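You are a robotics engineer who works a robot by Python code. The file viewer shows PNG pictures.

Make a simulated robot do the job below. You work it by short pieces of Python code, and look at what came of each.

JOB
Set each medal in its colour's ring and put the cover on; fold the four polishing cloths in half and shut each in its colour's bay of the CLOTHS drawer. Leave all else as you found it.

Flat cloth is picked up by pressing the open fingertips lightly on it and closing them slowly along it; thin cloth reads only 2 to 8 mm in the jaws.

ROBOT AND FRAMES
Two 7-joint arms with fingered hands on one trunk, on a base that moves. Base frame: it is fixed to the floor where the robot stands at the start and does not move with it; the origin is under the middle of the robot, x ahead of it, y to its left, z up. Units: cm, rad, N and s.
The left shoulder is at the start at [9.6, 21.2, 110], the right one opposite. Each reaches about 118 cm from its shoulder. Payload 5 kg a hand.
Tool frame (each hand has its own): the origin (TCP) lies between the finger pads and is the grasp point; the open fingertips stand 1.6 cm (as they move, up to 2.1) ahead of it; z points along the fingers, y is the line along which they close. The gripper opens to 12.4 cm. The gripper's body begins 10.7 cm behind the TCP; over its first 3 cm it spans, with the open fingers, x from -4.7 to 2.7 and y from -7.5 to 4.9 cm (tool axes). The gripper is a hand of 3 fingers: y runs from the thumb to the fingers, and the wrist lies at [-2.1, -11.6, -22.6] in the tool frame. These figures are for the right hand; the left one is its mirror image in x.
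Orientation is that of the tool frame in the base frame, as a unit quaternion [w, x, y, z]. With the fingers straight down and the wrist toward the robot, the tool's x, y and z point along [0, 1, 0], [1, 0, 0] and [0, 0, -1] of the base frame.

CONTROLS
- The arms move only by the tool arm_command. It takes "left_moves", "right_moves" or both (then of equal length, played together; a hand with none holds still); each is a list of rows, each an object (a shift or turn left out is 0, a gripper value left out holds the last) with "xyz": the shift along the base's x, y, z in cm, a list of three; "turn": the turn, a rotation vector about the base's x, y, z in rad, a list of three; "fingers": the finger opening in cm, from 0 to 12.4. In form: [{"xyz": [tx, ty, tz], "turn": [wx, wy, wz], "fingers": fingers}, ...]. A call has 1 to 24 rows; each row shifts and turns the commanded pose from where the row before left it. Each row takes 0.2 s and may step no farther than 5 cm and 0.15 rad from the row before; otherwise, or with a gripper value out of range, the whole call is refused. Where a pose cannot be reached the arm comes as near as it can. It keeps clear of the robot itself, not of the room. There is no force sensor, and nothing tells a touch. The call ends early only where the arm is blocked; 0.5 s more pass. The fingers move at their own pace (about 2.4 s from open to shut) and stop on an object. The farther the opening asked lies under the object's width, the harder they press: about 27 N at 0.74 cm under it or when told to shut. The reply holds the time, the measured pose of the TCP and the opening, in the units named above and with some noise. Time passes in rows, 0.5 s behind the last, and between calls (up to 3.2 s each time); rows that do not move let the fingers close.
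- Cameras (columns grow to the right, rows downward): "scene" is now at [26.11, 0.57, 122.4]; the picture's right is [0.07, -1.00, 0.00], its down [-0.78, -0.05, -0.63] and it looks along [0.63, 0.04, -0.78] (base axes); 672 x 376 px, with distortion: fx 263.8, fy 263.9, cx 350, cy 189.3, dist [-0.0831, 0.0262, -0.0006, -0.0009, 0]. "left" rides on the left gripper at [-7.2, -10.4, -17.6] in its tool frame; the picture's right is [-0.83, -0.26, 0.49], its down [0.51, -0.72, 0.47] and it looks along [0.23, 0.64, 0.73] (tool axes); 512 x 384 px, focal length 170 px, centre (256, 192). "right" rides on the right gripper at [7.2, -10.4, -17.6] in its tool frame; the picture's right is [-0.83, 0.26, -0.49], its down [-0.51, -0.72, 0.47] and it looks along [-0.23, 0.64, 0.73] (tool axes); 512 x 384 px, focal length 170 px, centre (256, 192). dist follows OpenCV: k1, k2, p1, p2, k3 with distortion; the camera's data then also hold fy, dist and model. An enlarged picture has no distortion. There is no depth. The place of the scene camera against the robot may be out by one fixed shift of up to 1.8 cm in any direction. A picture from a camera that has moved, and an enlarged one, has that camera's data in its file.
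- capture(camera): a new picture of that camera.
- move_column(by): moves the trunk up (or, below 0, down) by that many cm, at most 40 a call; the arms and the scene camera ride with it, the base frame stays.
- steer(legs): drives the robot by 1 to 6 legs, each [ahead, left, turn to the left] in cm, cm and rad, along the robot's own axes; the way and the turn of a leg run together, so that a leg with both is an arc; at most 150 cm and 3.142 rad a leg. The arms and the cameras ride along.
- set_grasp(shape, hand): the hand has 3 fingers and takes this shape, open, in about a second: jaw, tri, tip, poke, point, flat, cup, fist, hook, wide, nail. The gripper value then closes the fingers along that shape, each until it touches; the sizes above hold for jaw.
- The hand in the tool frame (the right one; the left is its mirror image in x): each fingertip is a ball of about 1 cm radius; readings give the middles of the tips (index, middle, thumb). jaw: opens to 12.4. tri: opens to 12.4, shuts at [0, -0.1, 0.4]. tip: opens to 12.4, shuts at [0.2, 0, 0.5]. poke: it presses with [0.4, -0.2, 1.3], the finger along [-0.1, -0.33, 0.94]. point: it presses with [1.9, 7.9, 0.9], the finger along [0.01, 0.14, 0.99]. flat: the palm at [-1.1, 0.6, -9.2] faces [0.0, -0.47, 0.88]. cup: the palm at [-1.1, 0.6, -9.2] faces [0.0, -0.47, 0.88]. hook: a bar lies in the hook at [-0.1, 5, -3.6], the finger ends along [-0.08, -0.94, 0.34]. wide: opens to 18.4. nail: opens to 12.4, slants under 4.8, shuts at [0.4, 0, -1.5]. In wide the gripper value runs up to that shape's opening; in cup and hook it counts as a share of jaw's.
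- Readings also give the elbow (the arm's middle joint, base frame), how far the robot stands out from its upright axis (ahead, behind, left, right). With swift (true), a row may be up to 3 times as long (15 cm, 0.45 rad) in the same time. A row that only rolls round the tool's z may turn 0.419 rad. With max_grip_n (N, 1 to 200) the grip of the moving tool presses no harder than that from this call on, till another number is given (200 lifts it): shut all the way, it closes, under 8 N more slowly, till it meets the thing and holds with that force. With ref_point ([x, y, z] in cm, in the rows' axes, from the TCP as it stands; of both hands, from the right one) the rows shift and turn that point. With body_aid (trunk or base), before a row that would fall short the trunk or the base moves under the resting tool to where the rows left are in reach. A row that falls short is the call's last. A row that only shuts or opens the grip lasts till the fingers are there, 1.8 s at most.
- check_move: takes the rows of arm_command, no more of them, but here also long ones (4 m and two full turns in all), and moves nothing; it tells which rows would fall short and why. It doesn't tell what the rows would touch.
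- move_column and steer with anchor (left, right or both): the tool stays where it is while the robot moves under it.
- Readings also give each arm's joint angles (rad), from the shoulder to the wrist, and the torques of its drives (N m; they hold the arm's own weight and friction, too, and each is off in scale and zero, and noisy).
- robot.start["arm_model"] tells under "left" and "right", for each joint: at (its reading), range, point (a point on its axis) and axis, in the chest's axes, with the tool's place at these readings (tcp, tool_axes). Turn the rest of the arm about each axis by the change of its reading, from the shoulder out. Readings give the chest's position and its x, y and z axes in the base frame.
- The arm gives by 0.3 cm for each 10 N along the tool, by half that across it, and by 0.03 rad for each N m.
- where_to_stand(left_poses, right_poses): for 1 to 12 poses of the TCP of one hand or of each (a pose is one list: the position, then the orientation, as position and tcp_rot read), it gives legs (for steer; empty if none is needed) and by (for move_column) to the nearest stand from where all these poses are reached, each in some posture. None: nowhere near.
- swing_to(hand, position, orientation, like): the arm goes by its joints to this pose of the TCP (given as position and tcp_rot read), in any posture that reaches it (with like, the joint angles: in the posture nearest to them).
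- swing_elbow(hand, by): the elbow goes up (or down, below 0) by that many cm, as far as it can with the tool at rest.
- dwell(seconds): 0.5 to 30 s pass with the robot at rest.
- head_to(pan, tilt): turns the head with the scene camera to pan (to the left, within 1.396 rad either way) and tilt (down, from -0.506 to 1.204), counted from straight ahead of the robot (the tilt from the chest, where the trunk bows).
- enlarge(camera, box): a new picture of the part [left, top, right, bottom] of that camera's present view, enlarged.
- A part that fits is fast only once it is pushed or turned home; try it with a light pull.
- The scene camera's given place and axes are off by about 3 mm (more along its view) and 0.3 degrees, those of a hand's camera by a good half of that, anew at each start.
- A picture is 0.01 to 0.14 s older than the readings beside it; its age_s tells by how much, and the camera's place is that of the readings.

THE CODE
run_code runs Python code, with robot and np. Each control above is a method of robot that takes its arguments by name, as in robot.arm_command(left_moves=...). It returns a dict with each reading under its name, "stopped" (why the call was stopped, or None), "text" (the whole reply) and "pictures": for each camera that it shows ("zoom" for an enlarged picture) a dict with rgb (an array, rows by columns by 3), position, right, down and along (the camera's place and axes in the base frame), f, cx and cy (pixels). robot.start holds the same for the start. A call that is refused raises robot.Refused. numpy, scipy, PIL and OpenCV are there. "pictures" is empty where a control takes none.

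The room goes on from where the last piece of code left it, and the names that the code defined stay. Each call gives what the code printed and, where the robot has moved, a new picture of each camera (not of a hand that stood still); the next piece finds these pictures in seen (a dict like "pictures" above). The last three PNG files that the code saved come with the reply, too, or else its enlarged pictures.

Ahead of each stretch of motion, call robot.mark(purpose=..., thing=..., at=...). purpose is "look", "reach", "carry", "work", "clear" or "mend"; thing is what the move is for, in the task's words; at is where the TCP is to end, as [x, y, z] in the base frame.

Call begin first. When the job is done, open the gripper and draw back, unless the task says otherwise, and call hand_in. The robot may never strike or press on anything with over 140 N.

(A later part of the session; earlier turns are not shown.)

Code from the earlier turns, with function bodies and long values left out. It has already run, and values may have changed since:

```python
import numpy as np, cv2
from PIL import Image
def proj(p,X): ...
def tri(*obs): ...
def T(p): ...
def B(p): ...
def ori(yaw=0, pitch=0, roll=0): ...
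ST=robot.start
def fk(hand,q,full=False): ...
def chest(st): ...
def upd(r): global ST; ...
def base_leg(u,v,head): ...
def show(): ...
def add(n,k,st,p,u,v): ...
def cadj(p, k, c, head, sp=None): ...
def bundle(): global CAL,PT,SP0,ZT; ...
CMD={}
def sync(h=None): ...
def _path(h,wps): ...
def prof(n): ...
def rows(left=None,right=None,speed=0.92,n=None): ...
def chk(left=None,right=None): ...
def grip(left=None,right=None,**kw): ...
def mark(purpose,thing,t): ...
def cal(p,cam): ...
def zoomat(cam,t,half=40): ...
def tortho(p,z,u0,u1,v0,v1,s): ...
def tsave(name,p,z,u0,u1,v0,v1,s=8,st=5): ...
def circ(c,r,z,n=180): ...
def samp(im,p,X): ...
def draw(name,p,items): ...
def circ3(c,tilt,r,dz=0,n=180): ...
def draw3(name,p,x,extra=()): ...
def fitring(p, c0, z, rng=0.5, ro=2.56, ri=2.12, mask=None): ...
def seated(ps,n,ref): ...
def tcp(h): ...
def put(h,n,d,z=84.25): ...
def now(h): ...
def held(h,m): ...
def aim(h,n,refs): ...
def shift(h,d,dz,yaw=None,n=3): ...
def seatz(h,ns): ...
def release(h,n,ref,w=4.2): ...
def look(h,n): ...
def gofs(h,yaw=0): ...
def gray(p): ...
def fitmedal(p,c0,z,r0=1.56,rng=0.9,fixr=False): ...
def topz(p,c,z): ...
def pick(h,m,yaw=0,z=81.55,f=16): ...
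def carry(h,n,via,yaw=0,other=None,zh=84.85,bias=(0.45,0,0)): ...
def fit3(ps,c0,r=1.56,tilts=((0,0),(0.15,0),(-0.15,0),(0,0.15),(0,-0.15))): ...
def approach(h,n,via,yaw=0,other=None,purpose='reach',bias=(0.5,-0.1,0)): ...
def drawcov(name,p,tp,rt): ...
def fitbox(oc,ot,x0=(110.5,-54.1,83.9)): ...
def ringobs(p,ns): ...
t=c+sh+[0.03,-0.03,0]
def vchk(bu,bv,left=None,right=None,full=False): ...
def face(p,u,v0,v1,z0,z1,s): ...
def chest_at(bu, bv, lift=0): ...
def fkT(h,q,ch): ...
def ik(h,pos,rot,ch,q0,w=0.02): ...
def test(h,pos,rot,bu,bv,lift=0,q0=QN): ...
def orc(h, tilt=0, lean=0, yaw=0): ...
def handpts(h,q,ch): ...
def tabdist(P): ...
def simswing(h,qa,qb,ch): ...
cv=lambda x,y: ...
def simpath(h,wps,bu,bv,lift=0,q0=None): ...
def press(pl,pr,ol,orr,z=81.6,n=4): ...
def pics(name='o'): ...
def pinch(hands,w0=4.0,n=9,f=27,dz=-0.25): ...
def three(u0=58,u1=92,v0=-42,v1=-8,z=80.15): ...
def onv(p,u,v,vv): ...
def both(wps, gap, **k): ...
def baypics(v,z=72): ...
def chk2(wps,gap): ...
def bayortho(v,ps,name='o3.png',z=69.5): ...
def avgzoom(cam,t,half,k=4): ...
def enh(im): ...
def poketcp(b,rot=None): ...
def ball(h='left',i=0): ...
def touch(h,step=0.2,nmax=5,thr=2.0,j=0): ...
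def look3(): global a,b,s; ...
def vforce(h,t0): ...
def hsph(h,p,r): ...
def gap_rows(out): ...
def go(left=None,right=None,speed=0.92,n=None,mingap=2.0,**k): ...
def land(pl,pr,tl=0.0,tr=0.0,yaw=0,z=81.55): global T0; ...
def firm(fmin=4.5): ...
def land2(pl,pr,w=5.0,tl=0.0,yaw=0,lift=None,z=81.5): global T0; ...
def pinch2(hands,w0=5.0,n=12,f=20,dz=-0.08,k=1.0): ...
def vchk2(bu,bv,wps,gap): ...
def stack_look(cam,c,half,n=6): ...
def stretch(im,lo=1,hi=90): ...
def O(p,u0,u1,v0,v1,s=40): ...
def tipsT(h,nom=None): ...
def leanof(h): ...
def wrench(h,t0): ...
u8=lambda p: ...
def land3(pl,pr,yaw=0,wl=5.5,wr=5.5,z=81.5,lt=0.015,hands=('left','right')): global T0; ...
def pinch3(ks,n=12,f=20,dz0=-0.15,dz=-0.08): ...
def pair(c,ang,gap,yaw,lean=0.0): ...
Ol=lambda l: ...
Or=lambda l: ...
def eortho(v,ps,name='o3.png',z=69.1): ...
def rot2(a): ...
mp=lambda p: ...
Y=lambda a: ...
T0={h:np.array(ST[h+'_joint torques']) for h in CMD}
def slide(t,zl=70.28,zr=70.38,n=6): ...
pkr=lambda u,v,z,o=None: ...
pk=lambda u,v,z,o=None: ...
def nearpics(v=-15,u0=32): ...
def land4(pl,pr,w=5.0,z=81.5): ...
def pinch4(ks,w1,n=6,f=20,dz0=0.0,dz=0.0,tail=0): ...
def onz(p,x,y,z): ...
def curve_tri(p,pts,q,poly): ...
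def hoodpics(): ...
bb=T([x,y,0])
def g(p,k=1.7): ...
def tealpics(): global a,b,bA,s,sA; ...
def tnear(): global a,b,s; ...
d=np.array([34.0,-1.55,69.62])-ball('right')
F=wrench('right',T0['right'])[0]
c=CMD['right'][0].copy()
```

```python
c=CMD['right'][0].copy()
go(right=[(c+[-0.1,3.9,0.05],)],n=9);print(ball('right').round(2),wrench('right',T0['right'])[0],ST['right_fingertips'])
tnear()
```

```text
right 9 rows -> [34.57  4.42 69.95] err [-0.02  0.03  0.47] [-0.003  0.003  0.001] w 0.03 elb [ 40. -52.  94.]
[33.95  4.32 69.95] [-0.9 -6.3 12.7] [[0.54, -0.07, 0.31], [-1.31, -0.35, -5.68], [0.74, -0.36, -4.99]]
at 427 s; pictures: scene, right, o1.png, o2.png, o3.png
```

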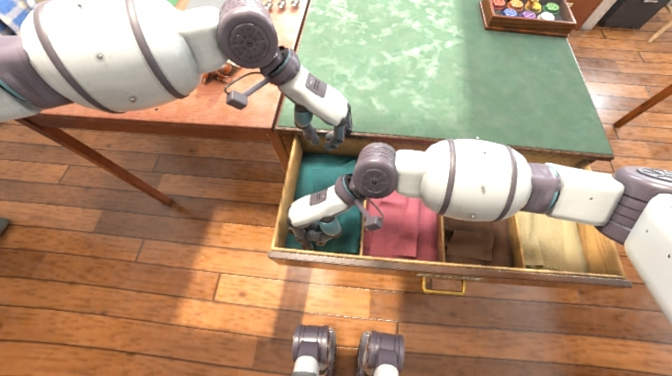

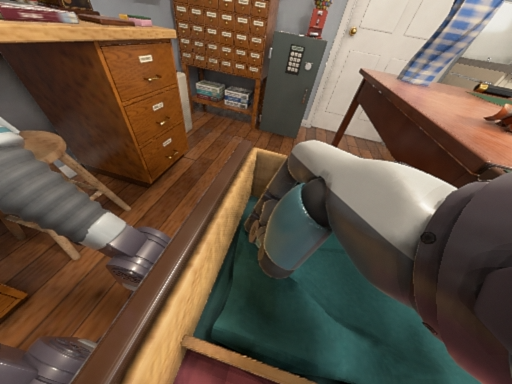

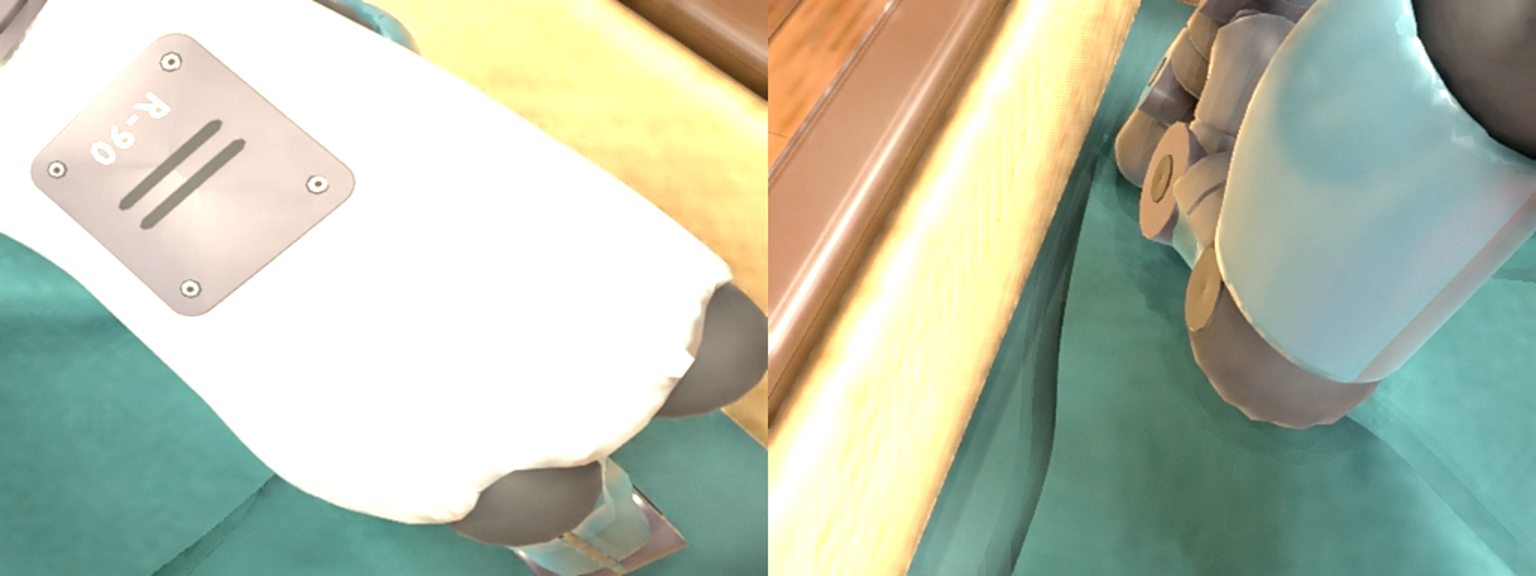

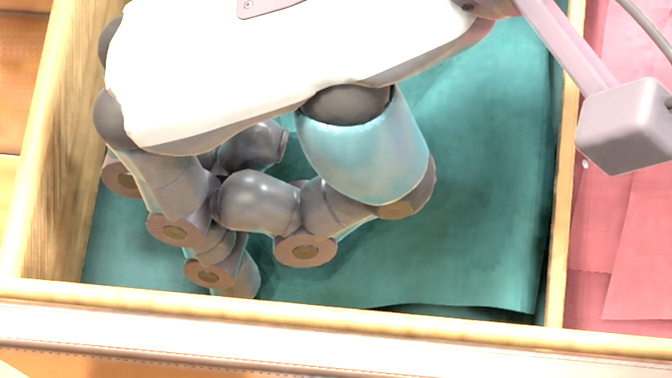

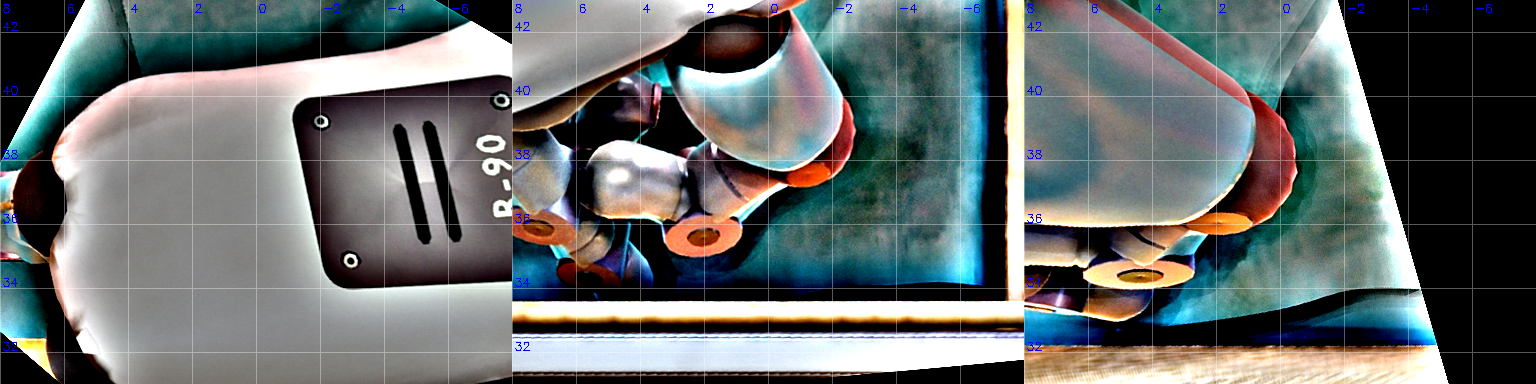

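```python
c=CMD['right'][0].copy()
mark('clear','teal cloth: lift the finger',[40,-12,81])
go(right=[(c+[0.05,0,1.0],),(c+[0.8,-0.8,5],),([38,-5,79.5],),([40,-13,81.5],)],speed=0.75)
a,b,s=baypics(1,z=70);eortho(1.5,[a,b,s])
sA=stack_look('scene',[38,1,71],26,3);aA=stack_look('left',[38,2,70],50,3)
Image.fromarray(g(sA,1.8)).resize((1008,564),Image.BICUBIC).save('o2.png')
Image.fromarray(np.hstack([g(aA,1.9),g(a,1.8)])).resize((1536,576),Image.BICUBIC).save('o1.png')
```

```text
right 8 rows -> [ 40.07 -12.89  81.99] err [0.07 0.11 0.49] [-0.003  0.003  0.001] w 0.03 elb [ 33. -66. 106.]
at 430 s; pictures: scene, right, o3.png, o2.png, o1.png
```

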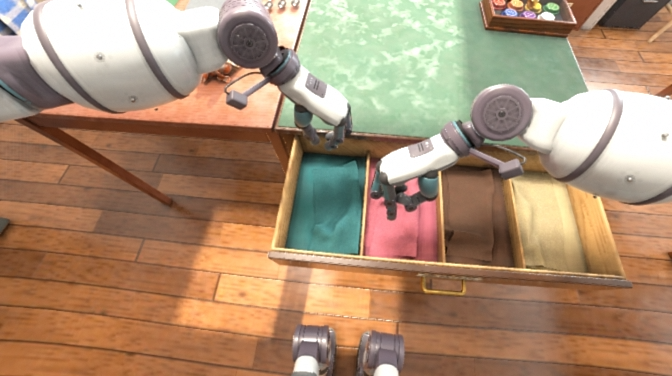

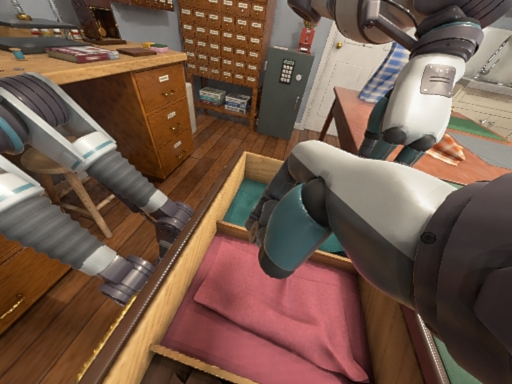

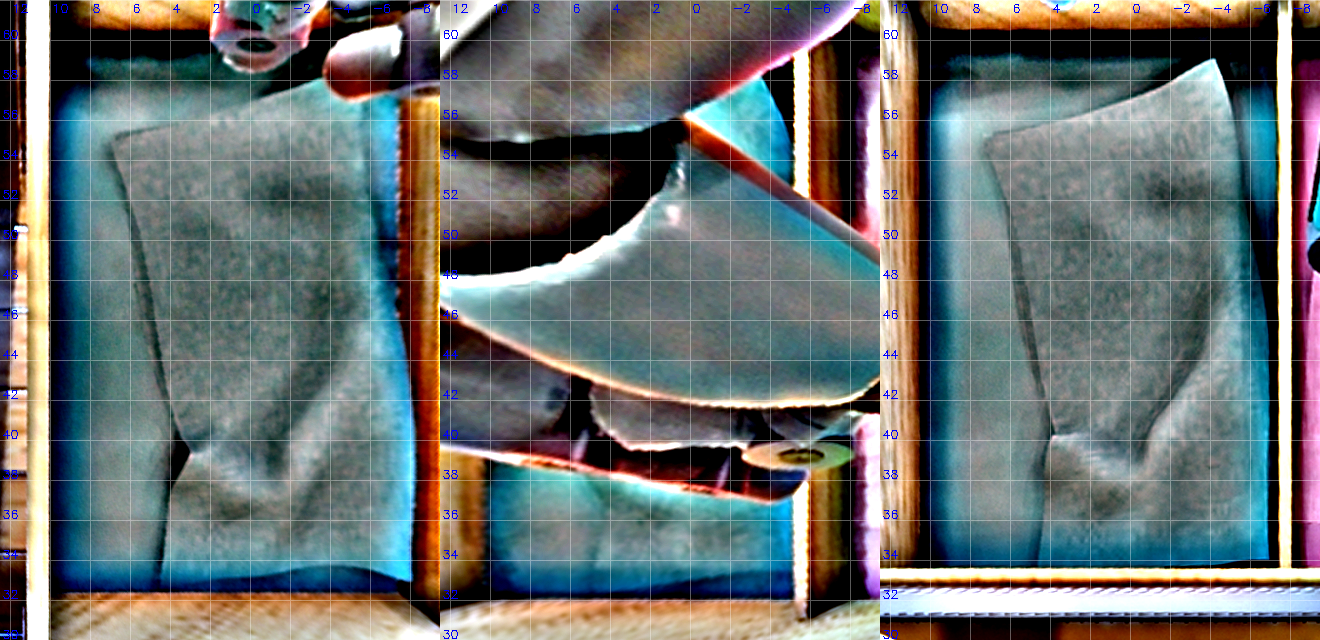

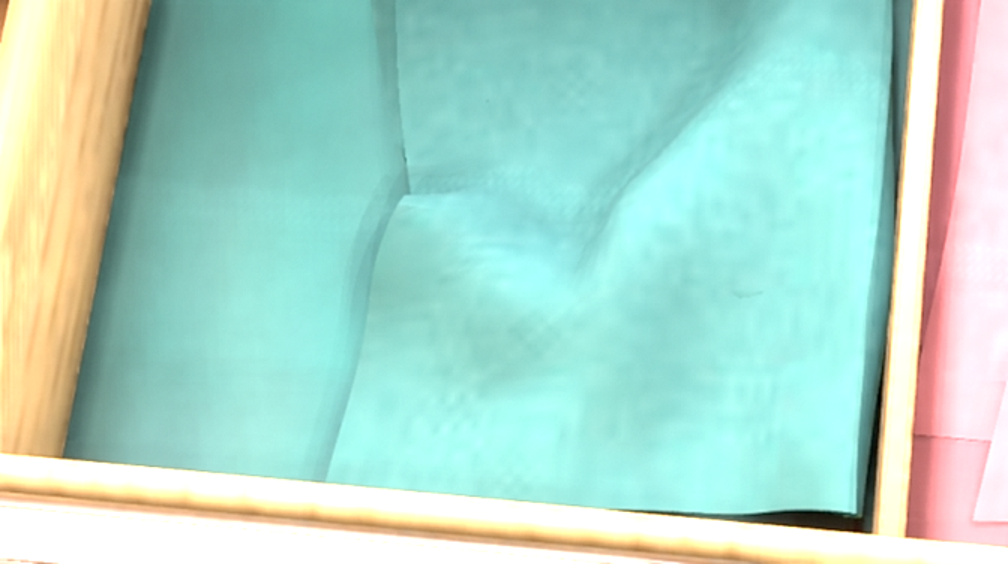

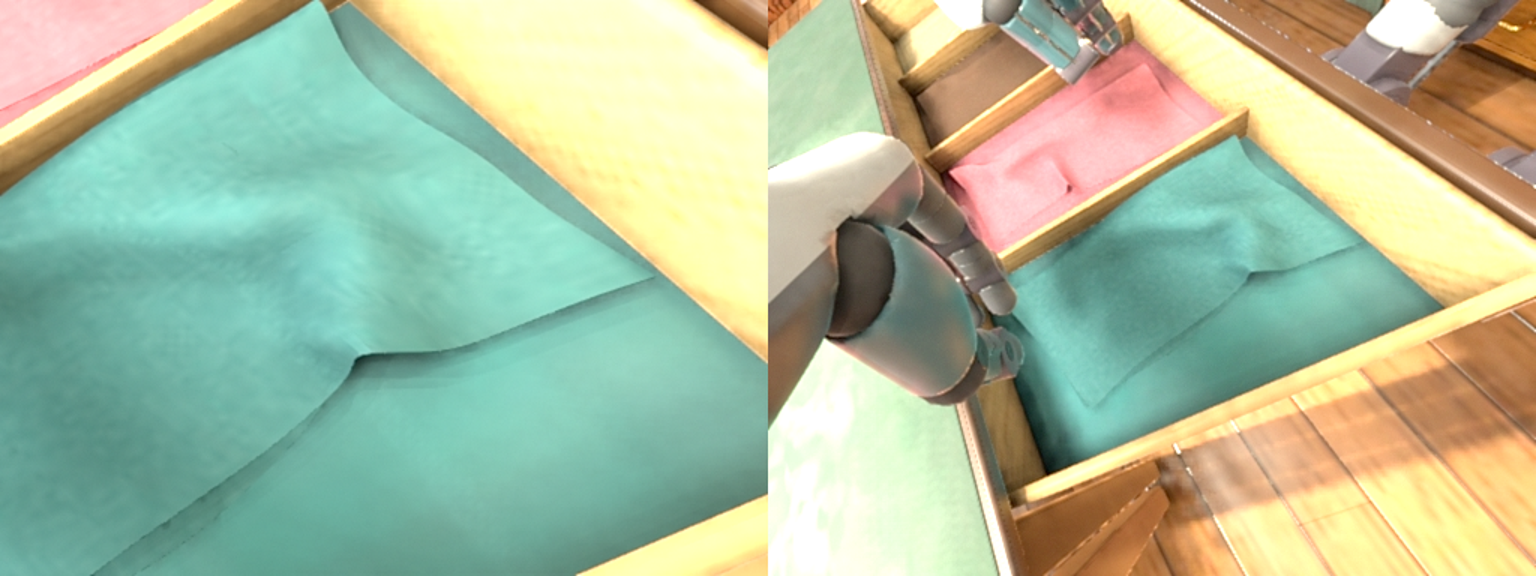

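```python
for vv,yaw,pit in[(-37,0.22,1.35),(-37,0.4,1.25),(-40,0.3,1.3)]:
    Oh=ori(yaw,pit)
    RP=[([36,-24,87],ori(1.3,0.0)),([25,-38,86],ori(0.8,0.5)),([22,vv-1,79],ori(yaw+0.15,pit-0.25)),([25,vv,73.3],Oh),([45,vv,73.3],),([60.3,vv,73.3],),([48,vv-1,75],)]
    print(vv,yaw,pit,vchk(bb[0],bb[1],right=RP,full=True)[:400])
simpath('right',[(w[0],w[1] if len(w)>1 else Oh) for w in RP],bb[0],bb[1])
```

```text
-37 0.22 1.35 right hand would fall short: row 1, 2, 3, 4, 5 (row 1: joint 4 at its end (1 is at the shoulder); short by 4.4 cm and 0.175 rad; another posture of the arm reaches the last pose; with body_aid the robot looks for a place from which the rows are in reach)
-37 0.4 1.25 right hand would fall short: row 1, 2, 3, 4, 5, 6, 7 (row 1: joint 4 at its end (1 is at the shoulder); short by 4.4 cm and 0.175 rad; another posture of the arm reaches the last pose; with body_aid the robot looks for a place from which the rows are in reach)
-40 0.3 1.3 right hand would fall short: row 1, 2, 3, 4, 5, 6, 7 (row 1: joint 4 at its end (1 is at the shoulder); short by 4.4 cm and 0.175 rad; another posture of the arm reaches the last pose; with body_aid the robot looks for a place from which the rows are in reach)
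   right [ 36 -24  87] err 5.3 [ 0.99  1.38 -0.85  2.48  1.53 -0.89 -0.4 ] elb [ 16. -74. 112.]
   right [ 25 -38  86] err 1.9 [ 1.15  2.08 -1.9   2.48  0.67  0.59  0.01] elb [ -4. -71. 137.]
   right [ 22 -41  79] err 0.0 [ 0.37  1.57 -1.64  2.17  1.01  1.58 -0.62] elb [  8. -76. 118.]
   right [ 25.  -40.   73.3] err 0.0 [-0.54  1.04 -0.38  1.94  0.76  1.44 -0.38] elb [-12. -68. 106.]
   right [ 45.  -40.   73.3] err 0.0 [-0.26  0.57  0.05  1.91  0.31  0.83  0.17] elb [-16. -54.  90.]
   right [ 60.3 -40.   73.3] err 0.0 [ 0.09  0.62 -0.09  1.76  0.39  0.68  0.16] elb [ -4. -55.  84.]
   right [ 48 -41  75] err 0.0 [-0.21  0.59  0.07  1.93  0.32  0.77  0.2 ] elb [-15. -54.  89.]
at 430 s; pictures: scene
```

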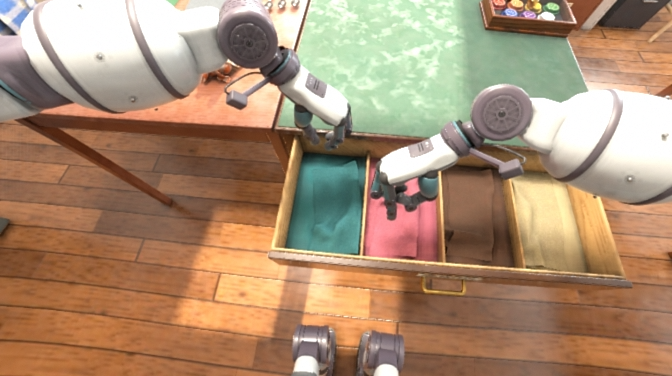

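```python
Oh=ori(0.22,1.47)
tail=[([22.5,-27.2,71.2],Oh),([27.6,-26.3,71.2],Oh),([45,-26.3,71.2],Oh),([60.3,-26.3,71.2],Oh),([50,-28,71.5],Oh)]
C={'a':[([50,-22,87],ori(1.1,0.3)),([50,-35,88],ori(0.5,0.9)),([38,-38,87],ori(0.15,1.3)),([24.5,-34,81],ori(0.2,1.42))],
   'b':[([52,-20,87],ori(1.1,0.3)),([55,-33,88],ori(0.4,0.9)),([40,-40,87],ori(0.15,1.35)),([24.5,-38,81],ori(0.2,1.45))],
   'c':[([50,-20,87],ori(1.3,0.6)),([48,-32,88],ori(0.8,1.2)),([38,-38,87],ori(0.4,1.4)),([24.5,-34,81],ori(0.25,1.45))]}
for k,v in C.items():print(k,vchk(bb[0],bb[1],right=v+tail,full=True)[:330])
simpath('right',C['a']+tail,bb[0],bb[1])
```

```text
a every row is in reach
b every row is in reach
c every row is in reach
   right [ 50 -22  87] err 0.0 [ 1.02  1.34 -0.89  2.4   1.33 -0.54 -0.2 ] elb [ 17. -74. 111.]
   right [ 50 -35  88] err 0.0 [ 0.88  1.65 -1.33  2.38  1.58  0.79 -0.58] elb [  9. -76. 122.]
   right [ 38 -38  87] err 0.0 [ 0.33  1.46 -1.26  2.33  1.28  1.59 -0.82] elb [  8. -75. 113.]
   right [ 24.5 -34.   81. ] err 0.0 [-0.57  0.98 -0.41  2.14  0.72  1.45 -0.58] elb [-14. -67. 105.]
   right [ 22.5 -27.2  71.2] err 0.0 [-0.49  0.47 -0.26  1.87  0.29  1.34 -0.22] elb [-25. -49.  95.]
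   right [ 27.6 -26.3  71.2] err 0.0 [-0.41  0.45 -0.26  1.89  0.3   1.25 -0.21] elb [-24. -48.  92.]
   right [ 45.  -26.3  71.2] err 0.0 [-0.12  0.41 -0.23  1.85  0.33  0.98 -0.14] elb [-14. -46.  83.]
   right [ 60.3 -26.3  71.2] err 0.0 [ 0.18  0.38 -0.26  1.69  0.36  0.84 -0.1 ] elb [ -2. -45.  78.]
   right [ 50.  -28.   71.5] err 0.0 [-0.03  0.41 -0.21  1.81  0.34  0.92 -0.1 ] elb [-11. -46.  82.]
at 430 s; pictures: scene
```

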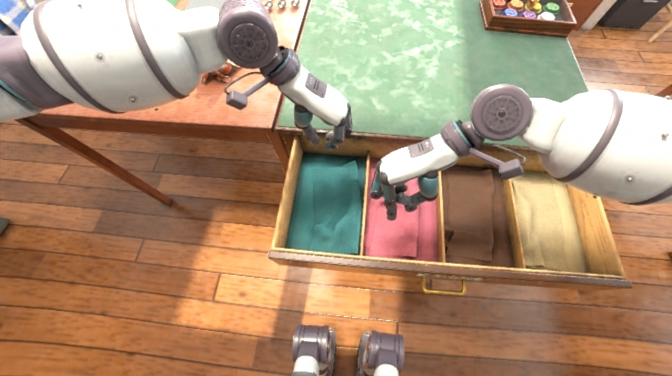

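```python
Oh=ori(0.22,1.42)
RP=[([50,-22,87],ori(1.1,0.3),8),([51,-35,88],ori(0.5,0.9),4),([38,-39,87.5],ori(0.18,1.3),0.5),([24.5,-38,82],ori(0.2,1.4)),([23.5,-37,75],Oh),([25.5,-37,72.6],Oh)]
LP=[([54,10,87],Ol(0.05),4),([50,22,90],orc('left',yaw=0.3),8)]
print(vchk(bb[0],bb[1],right=RP+[([45,-37,72.6],),([60.6,-37,72.6],),([46,-39,74],)],left=LP+[LP[-1]]*7))
mark('reach','CLOTHS drawer front',[25.5,-37,72.6])
upd(robot.set_grasp(shape='jaw',hand='right'));CMD['right'][2]=ST['right_grip_width']
go(right=RP,left=LP,speed=0.85)
s=zoomat('scene',[46,-26,72],120);Image.fromarray(g(s,1.2)).resize((1344,752),Image.BICUBIC).save('o1.png')
sl=stack_look('scene',[46,-8,70],62,3);sr=stack_look('scene',[46,-44,70],62,3)
Image.fromarray(np.hstack([O(sl,30,62,-27,12,17),O(sr,30,62,-65,-25,17)])).save('o2.png')
```

```text
every row is in reach
left 24 rows -> [50.   22.05 90.09] err [0.   0.05 0.09] [-0.002 -0.002  0.002] w 7.91 elb [ 15.  62. 119.]
right 24 rows -> [ 25.73 -36.82  72.75] err [0.23 0.18 0.15] [-0.002 -0.002 -0.002] w 0.34 elb [-29. -27.  91.]
at 440 s; pictures: scene, right, left, o1.png, o2.png
```

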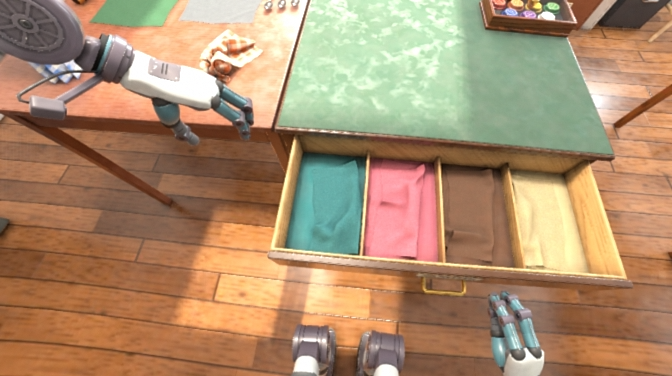

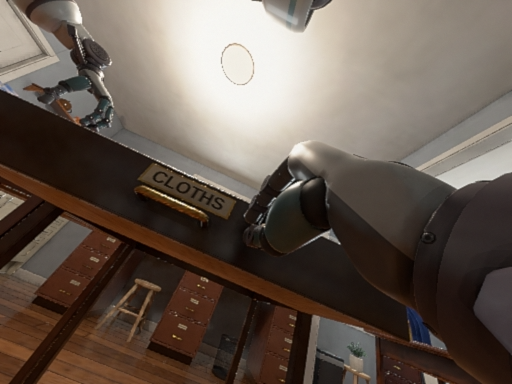

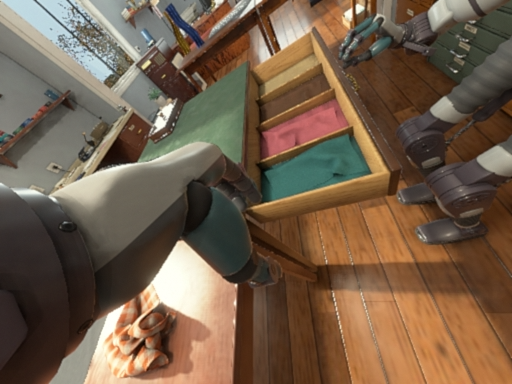

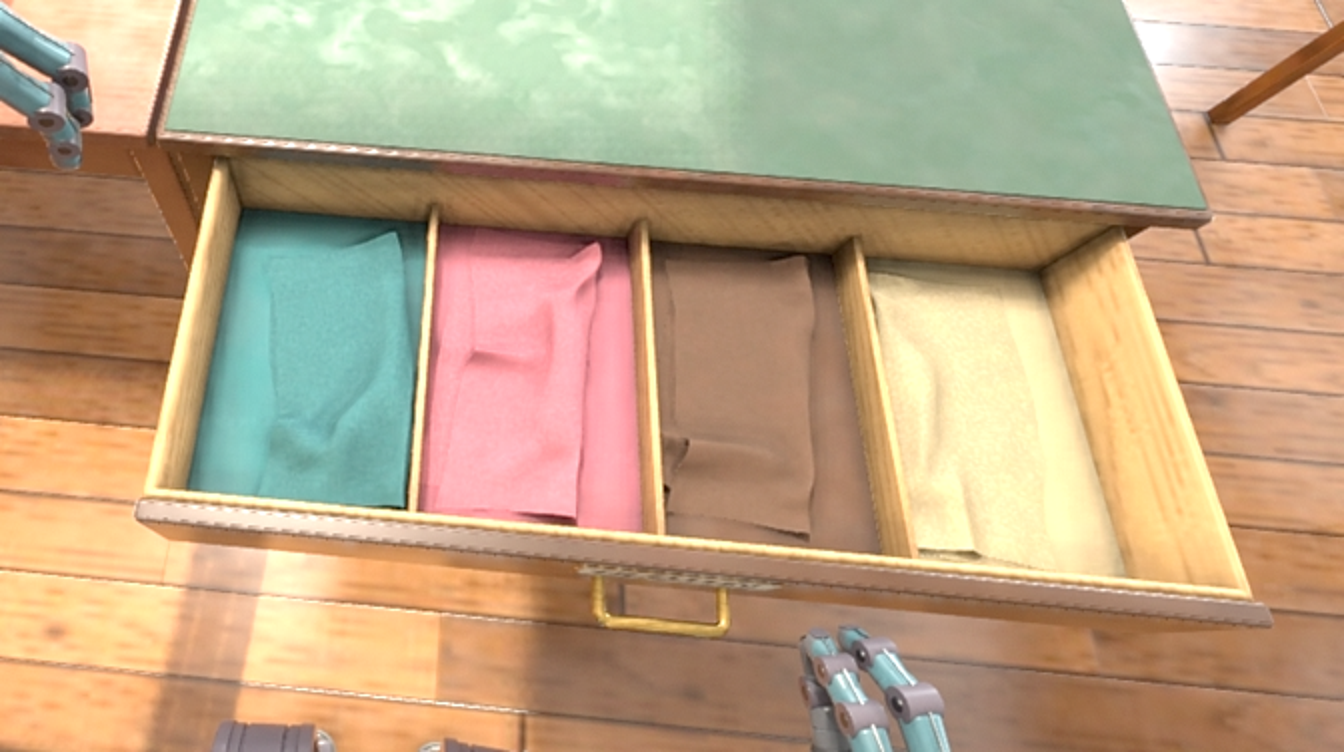

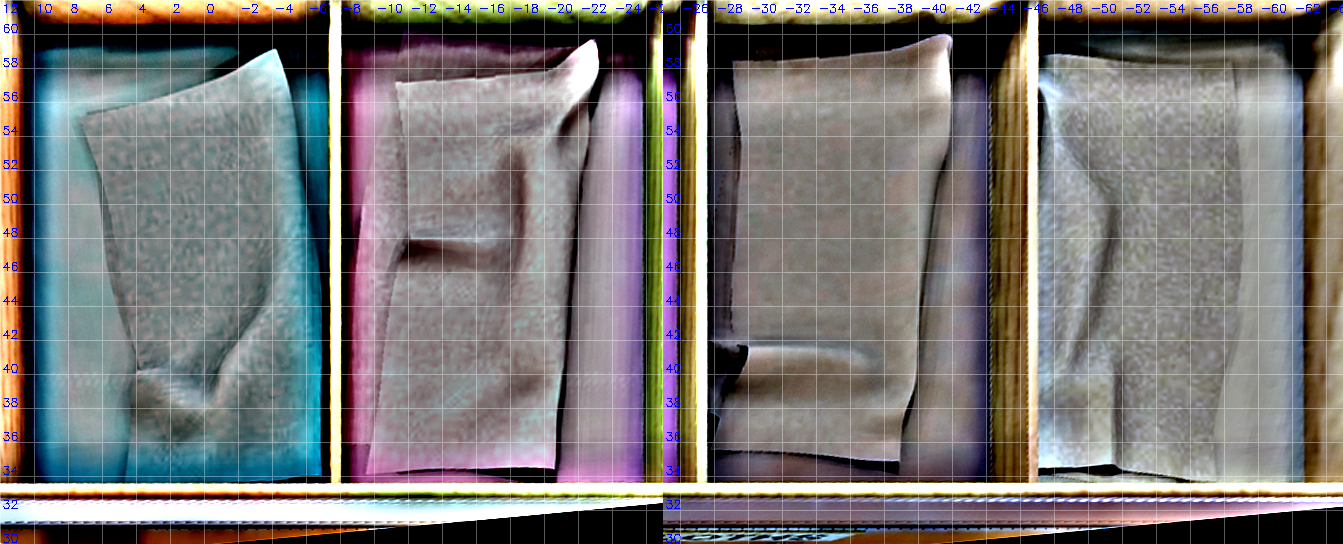

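```python
mark('work','CLOTHS drawer: push it shut',[60.2,-37,72.6])
T0['right']=np.array(ST['right_joint torques'])
go(right=[([28.0,-37,72.6],)],n=3)
go(right=[([58.8,-37,72.6],)],n=20)
T0['right']=np.array(ST['right_joint torques']);print(tipsT('right').round(2).tolist())
b=zoomat('right',[61,-33,73],90);Image.fromarray(g(b,1.6)).save('o1.png')
```

```text
right 3 rows -> [ 27.99 -36.71  72.75] err [-0.01  0.29  0.15] [-0.002 -0.002 -0.002] w 0.38 elb [-28. -27.  90.]
right 20 rows -> [ 58.93 -36.77  72.74] err [0.13 0.23 0.14] [-0.004 -0.002 -0.   ] w 0.35 elb [ -5. -32.  75.]
[[59.41, -35.83, 73.7], [59.86, -38.22, 73.74], [59.05, -36.72, 71.2]]
at 445 s; pictures: scene, right, o1.png
```

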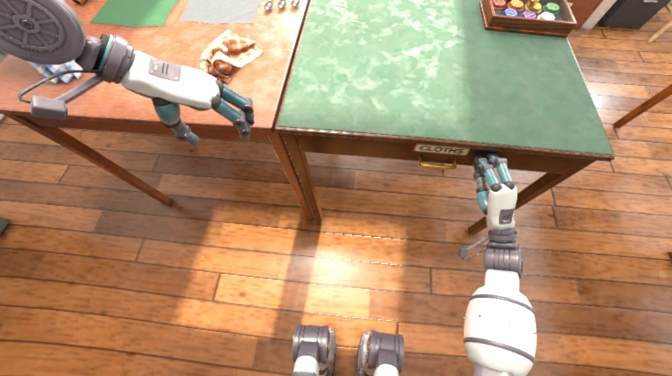

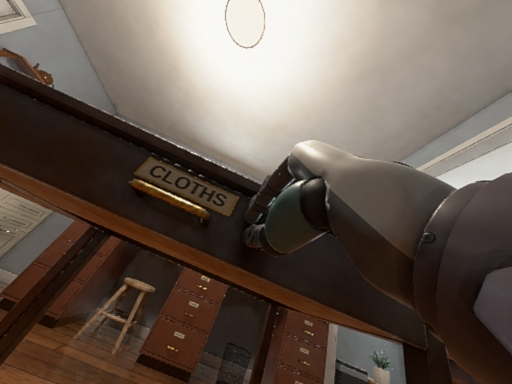

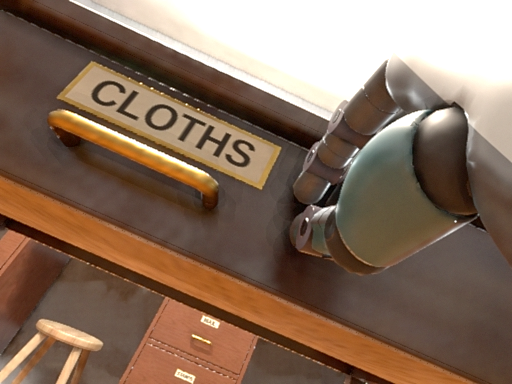

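```python
go(right=[([59.95,-37,72.6],)],n=4);F=wrench('right',T0['right'])[0];print(F,tipsT('right').round(2).tolist())
for k in range(3):
    if F[0]<-9:break
    go(right=[(CMD['right'][0]+[0.3,0,0],)],n=2);F=wrench('right',T0['right'])[0];print(F,tipsT('right').round(2).tolist())
b=zoomat('right',[61,-33,73],90);Image.fromarray(g(b,1.6)).save('o1.png')
```

```text
right 4 rows -> [ 59.71 -36.92  72.9 ] err [-0.24  0.08  0.3 ] [-0.004 -0.006 -0.   ] w 0.44 elb [ -4. -32.  76.]
[-8.3  1.9  2.9] [[60.23, -35.82, 73.94], [60.43, -38.1, 73.95], [59.88, -36.71, 71.44]]
right 2 rows -> [ 59.8  -36.82  73.02] err [-0.45  0.18  0.42] [-0.005 -0.008 -0.004] w 0.38 elb [ -4. -31.  75.]
[-15.1   1.2   4.3] [[60.22, -35.76, 73.96], [60.48, -38.17, 73.85], [59.87, -36.65, 71.45]]
at 447 s; pictures: scene, right, o1.png
```

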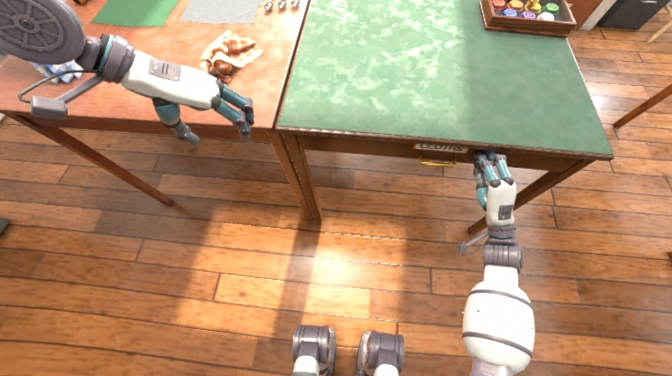

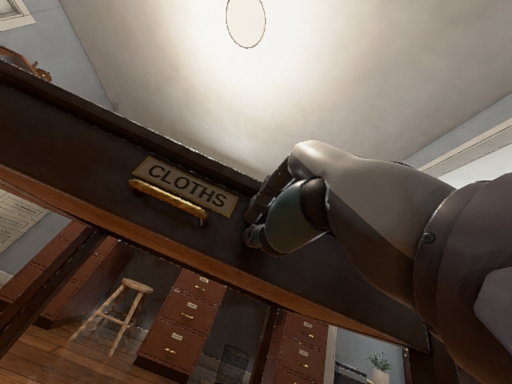

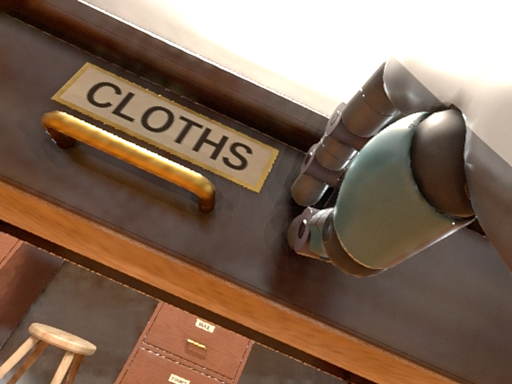

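```python
mark('clear','CLOTHS drawer: draw the hand back',[44,-41,75])
go(right=[([54,-37.7,72.8],None,0.5),([44,-41,75],None,10)],left=[([48,23,91],None,10)],n=12)
sH=stack_look('scene',[59,-26.3,72],22,2);bH=stack_look('right',[59,-26.3,72],34,2)
def mk(p,pts,k):
    im=Image.fromarray(g(p,k));from PIL import ImageDraw;d=ImageDraw.Draw(im)
    for t in pts:
        x,y=proj(p,B(t))[0];d.ellipse([x-3,y-3,x+3,y+3],outline=(255,0,0))
    return np.array(im)
pts=[[58.9,v,71.15] for v in(-22.5,-24.5,-26.25,-28,-30)]
A_=mk(sH,pts,1.4);B_=mk(bH,pts,1.6)
Image.fromarray(np.hstack([np.pad(A_,((0,8),(0,0),(0,0))),B_])).save('o1.png')
print(ST['left_grip_width'],ST['right_grip_width'])
t=zoomat('scene',[110,-54,83],26);Image.fromarray(t['rgb']).resize((1008,564),Image.BICUBIC).save('o2.png')
```

```text
left 12 rows -> [48.26 22.91 91.17] err [ 0.26 -0.09  0.17] [-0. -0. -0.] w 10.0 elb [ 13.  62. 120.]
right 12 rows -> [ 44.26 -40.95  75.29] err [0.26 0.05 0.29] [-0.003  0.002 -0.   ] w 4.73 elb [-17. -32.  81.]
Traceback (most recent call last):
  File "code215", line 11, in <module>
    Image.fromarray(np.hstack([np.pad(A_,((0,8),(0,0),(0,0))),B_])).save('o1.png')
                    ~~~~~~~~~^^^^^^^^^^^^^^^^^^^^^^^^^^^^^^^^^^^^^
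ValueError: all the input array dimensions except for the concatenation axis must match exactly, but along dimension 0, the array at index 0 has size 386 and the array at index 1 has size 384
at 450 s; pictures: scene, right, left, 2176_zoom.png, 2178_zoom.png, 2180_zoom.png
```

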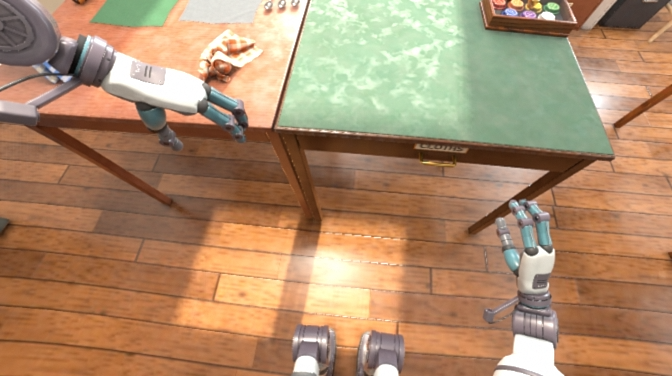

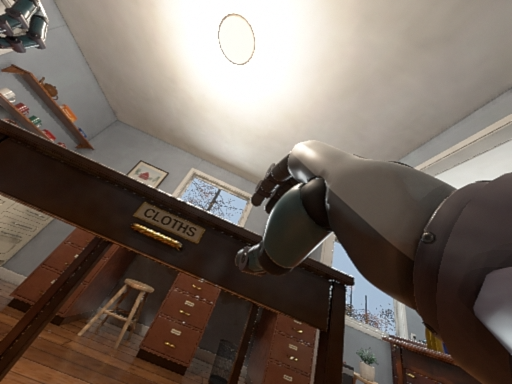

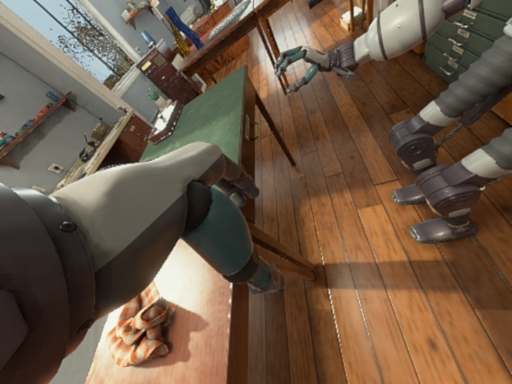

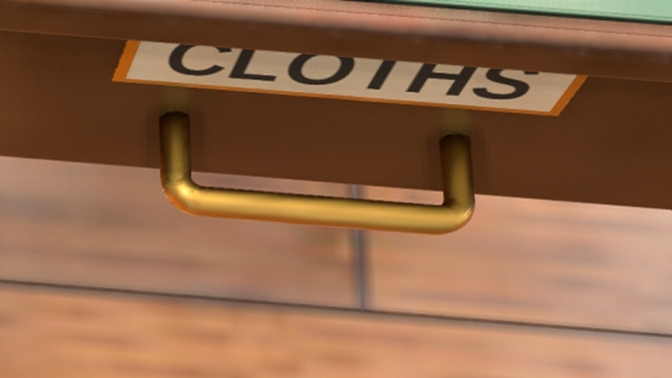

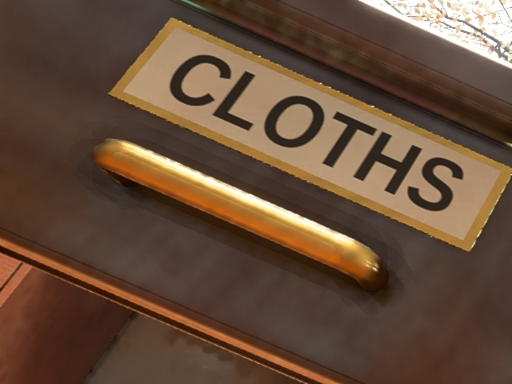

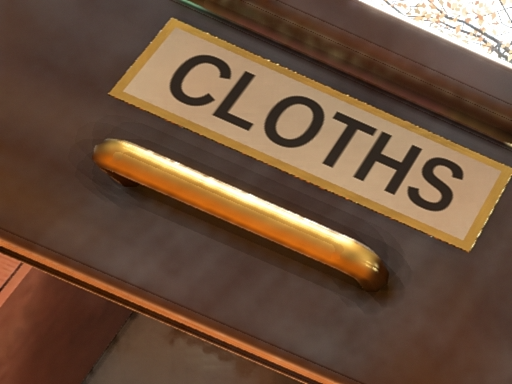

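```python
for nm,ob in {'labelBL':[(sH,112,79),(bH,108,93)],'labelBR':[(sH,557,116),(bH,470,250)],'barmid':[(sH,316,208),(bH,238,208)]}.items():
    X,e=tri(*ob);print(nm,T(X).round(2),e)
t=zoomat('scene',[110,-54,83],26);Image.fromarray(t['rgb']).resize((1008,564),Image.BICUBIC).save('o2.png')
l=zoomat('left',[110,-54,84],24);r_=zoomat('left',[62,-10,73],45)
Image.fromarray(np.hstack([g(l,1.2),g(r_,1.5)])).resize((1536,576),Image.BICUBIC).save('o1.png')
s0=robot.start['pictures']['scene']['rgb'];Image.fromarray(s0).save('o3.png')
```

```text
labelBL [ 61.59 -19.13  73.37] [0.06, 0.06]
labelBR [ 61.54 -33.07  73.38] [0.02, 0.02]
barmid [ 58.82 -26.15  71.26] [0.06, 0.06]
at 451 s; pictures: o2.png, o1.png, o3.png
```

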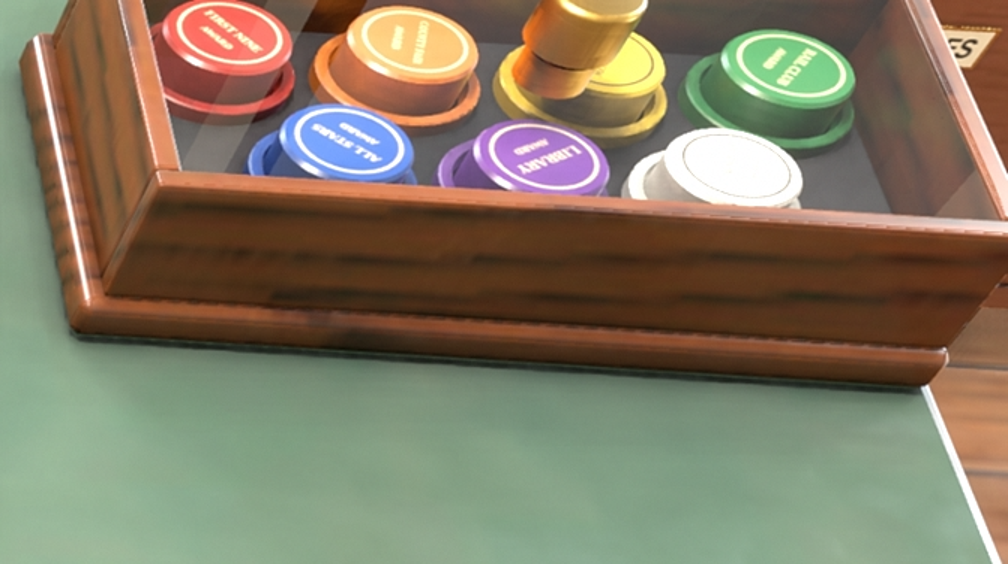

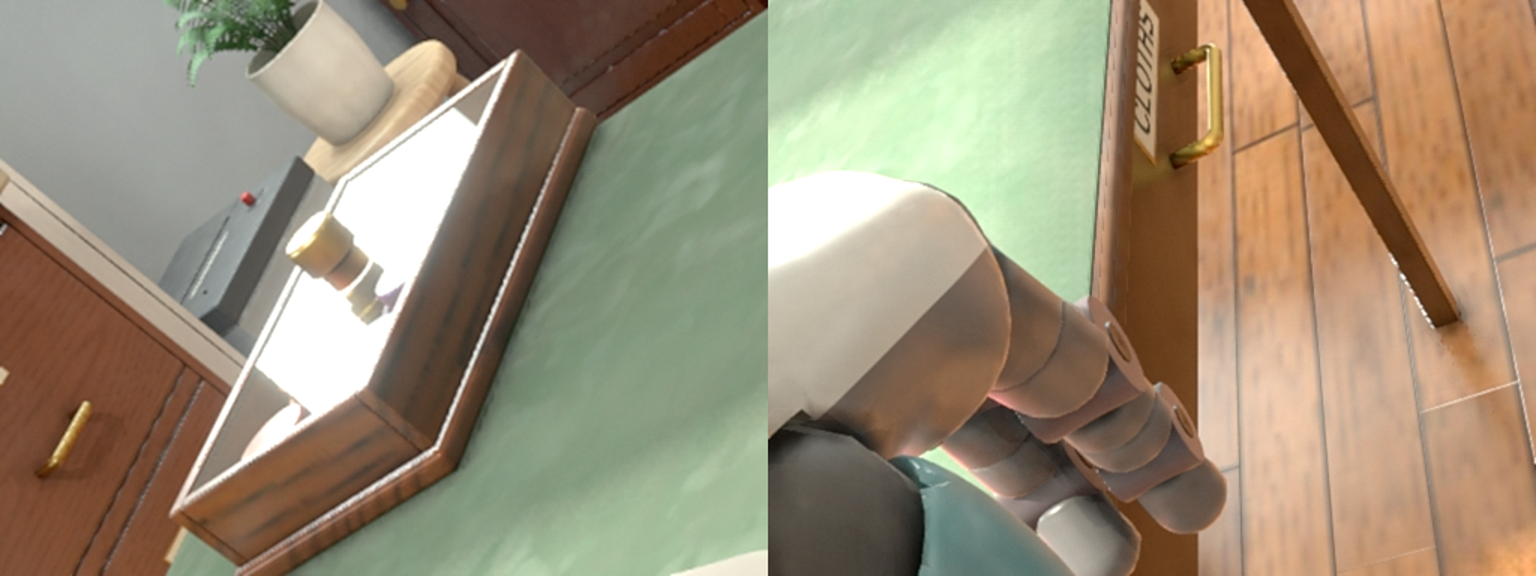

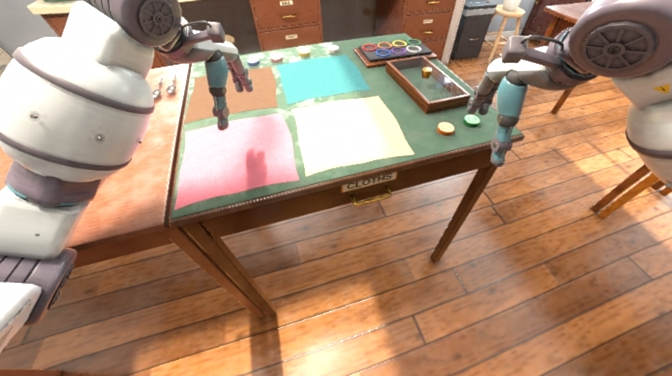

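Request:
hand_in()

```text
Handed in.
```

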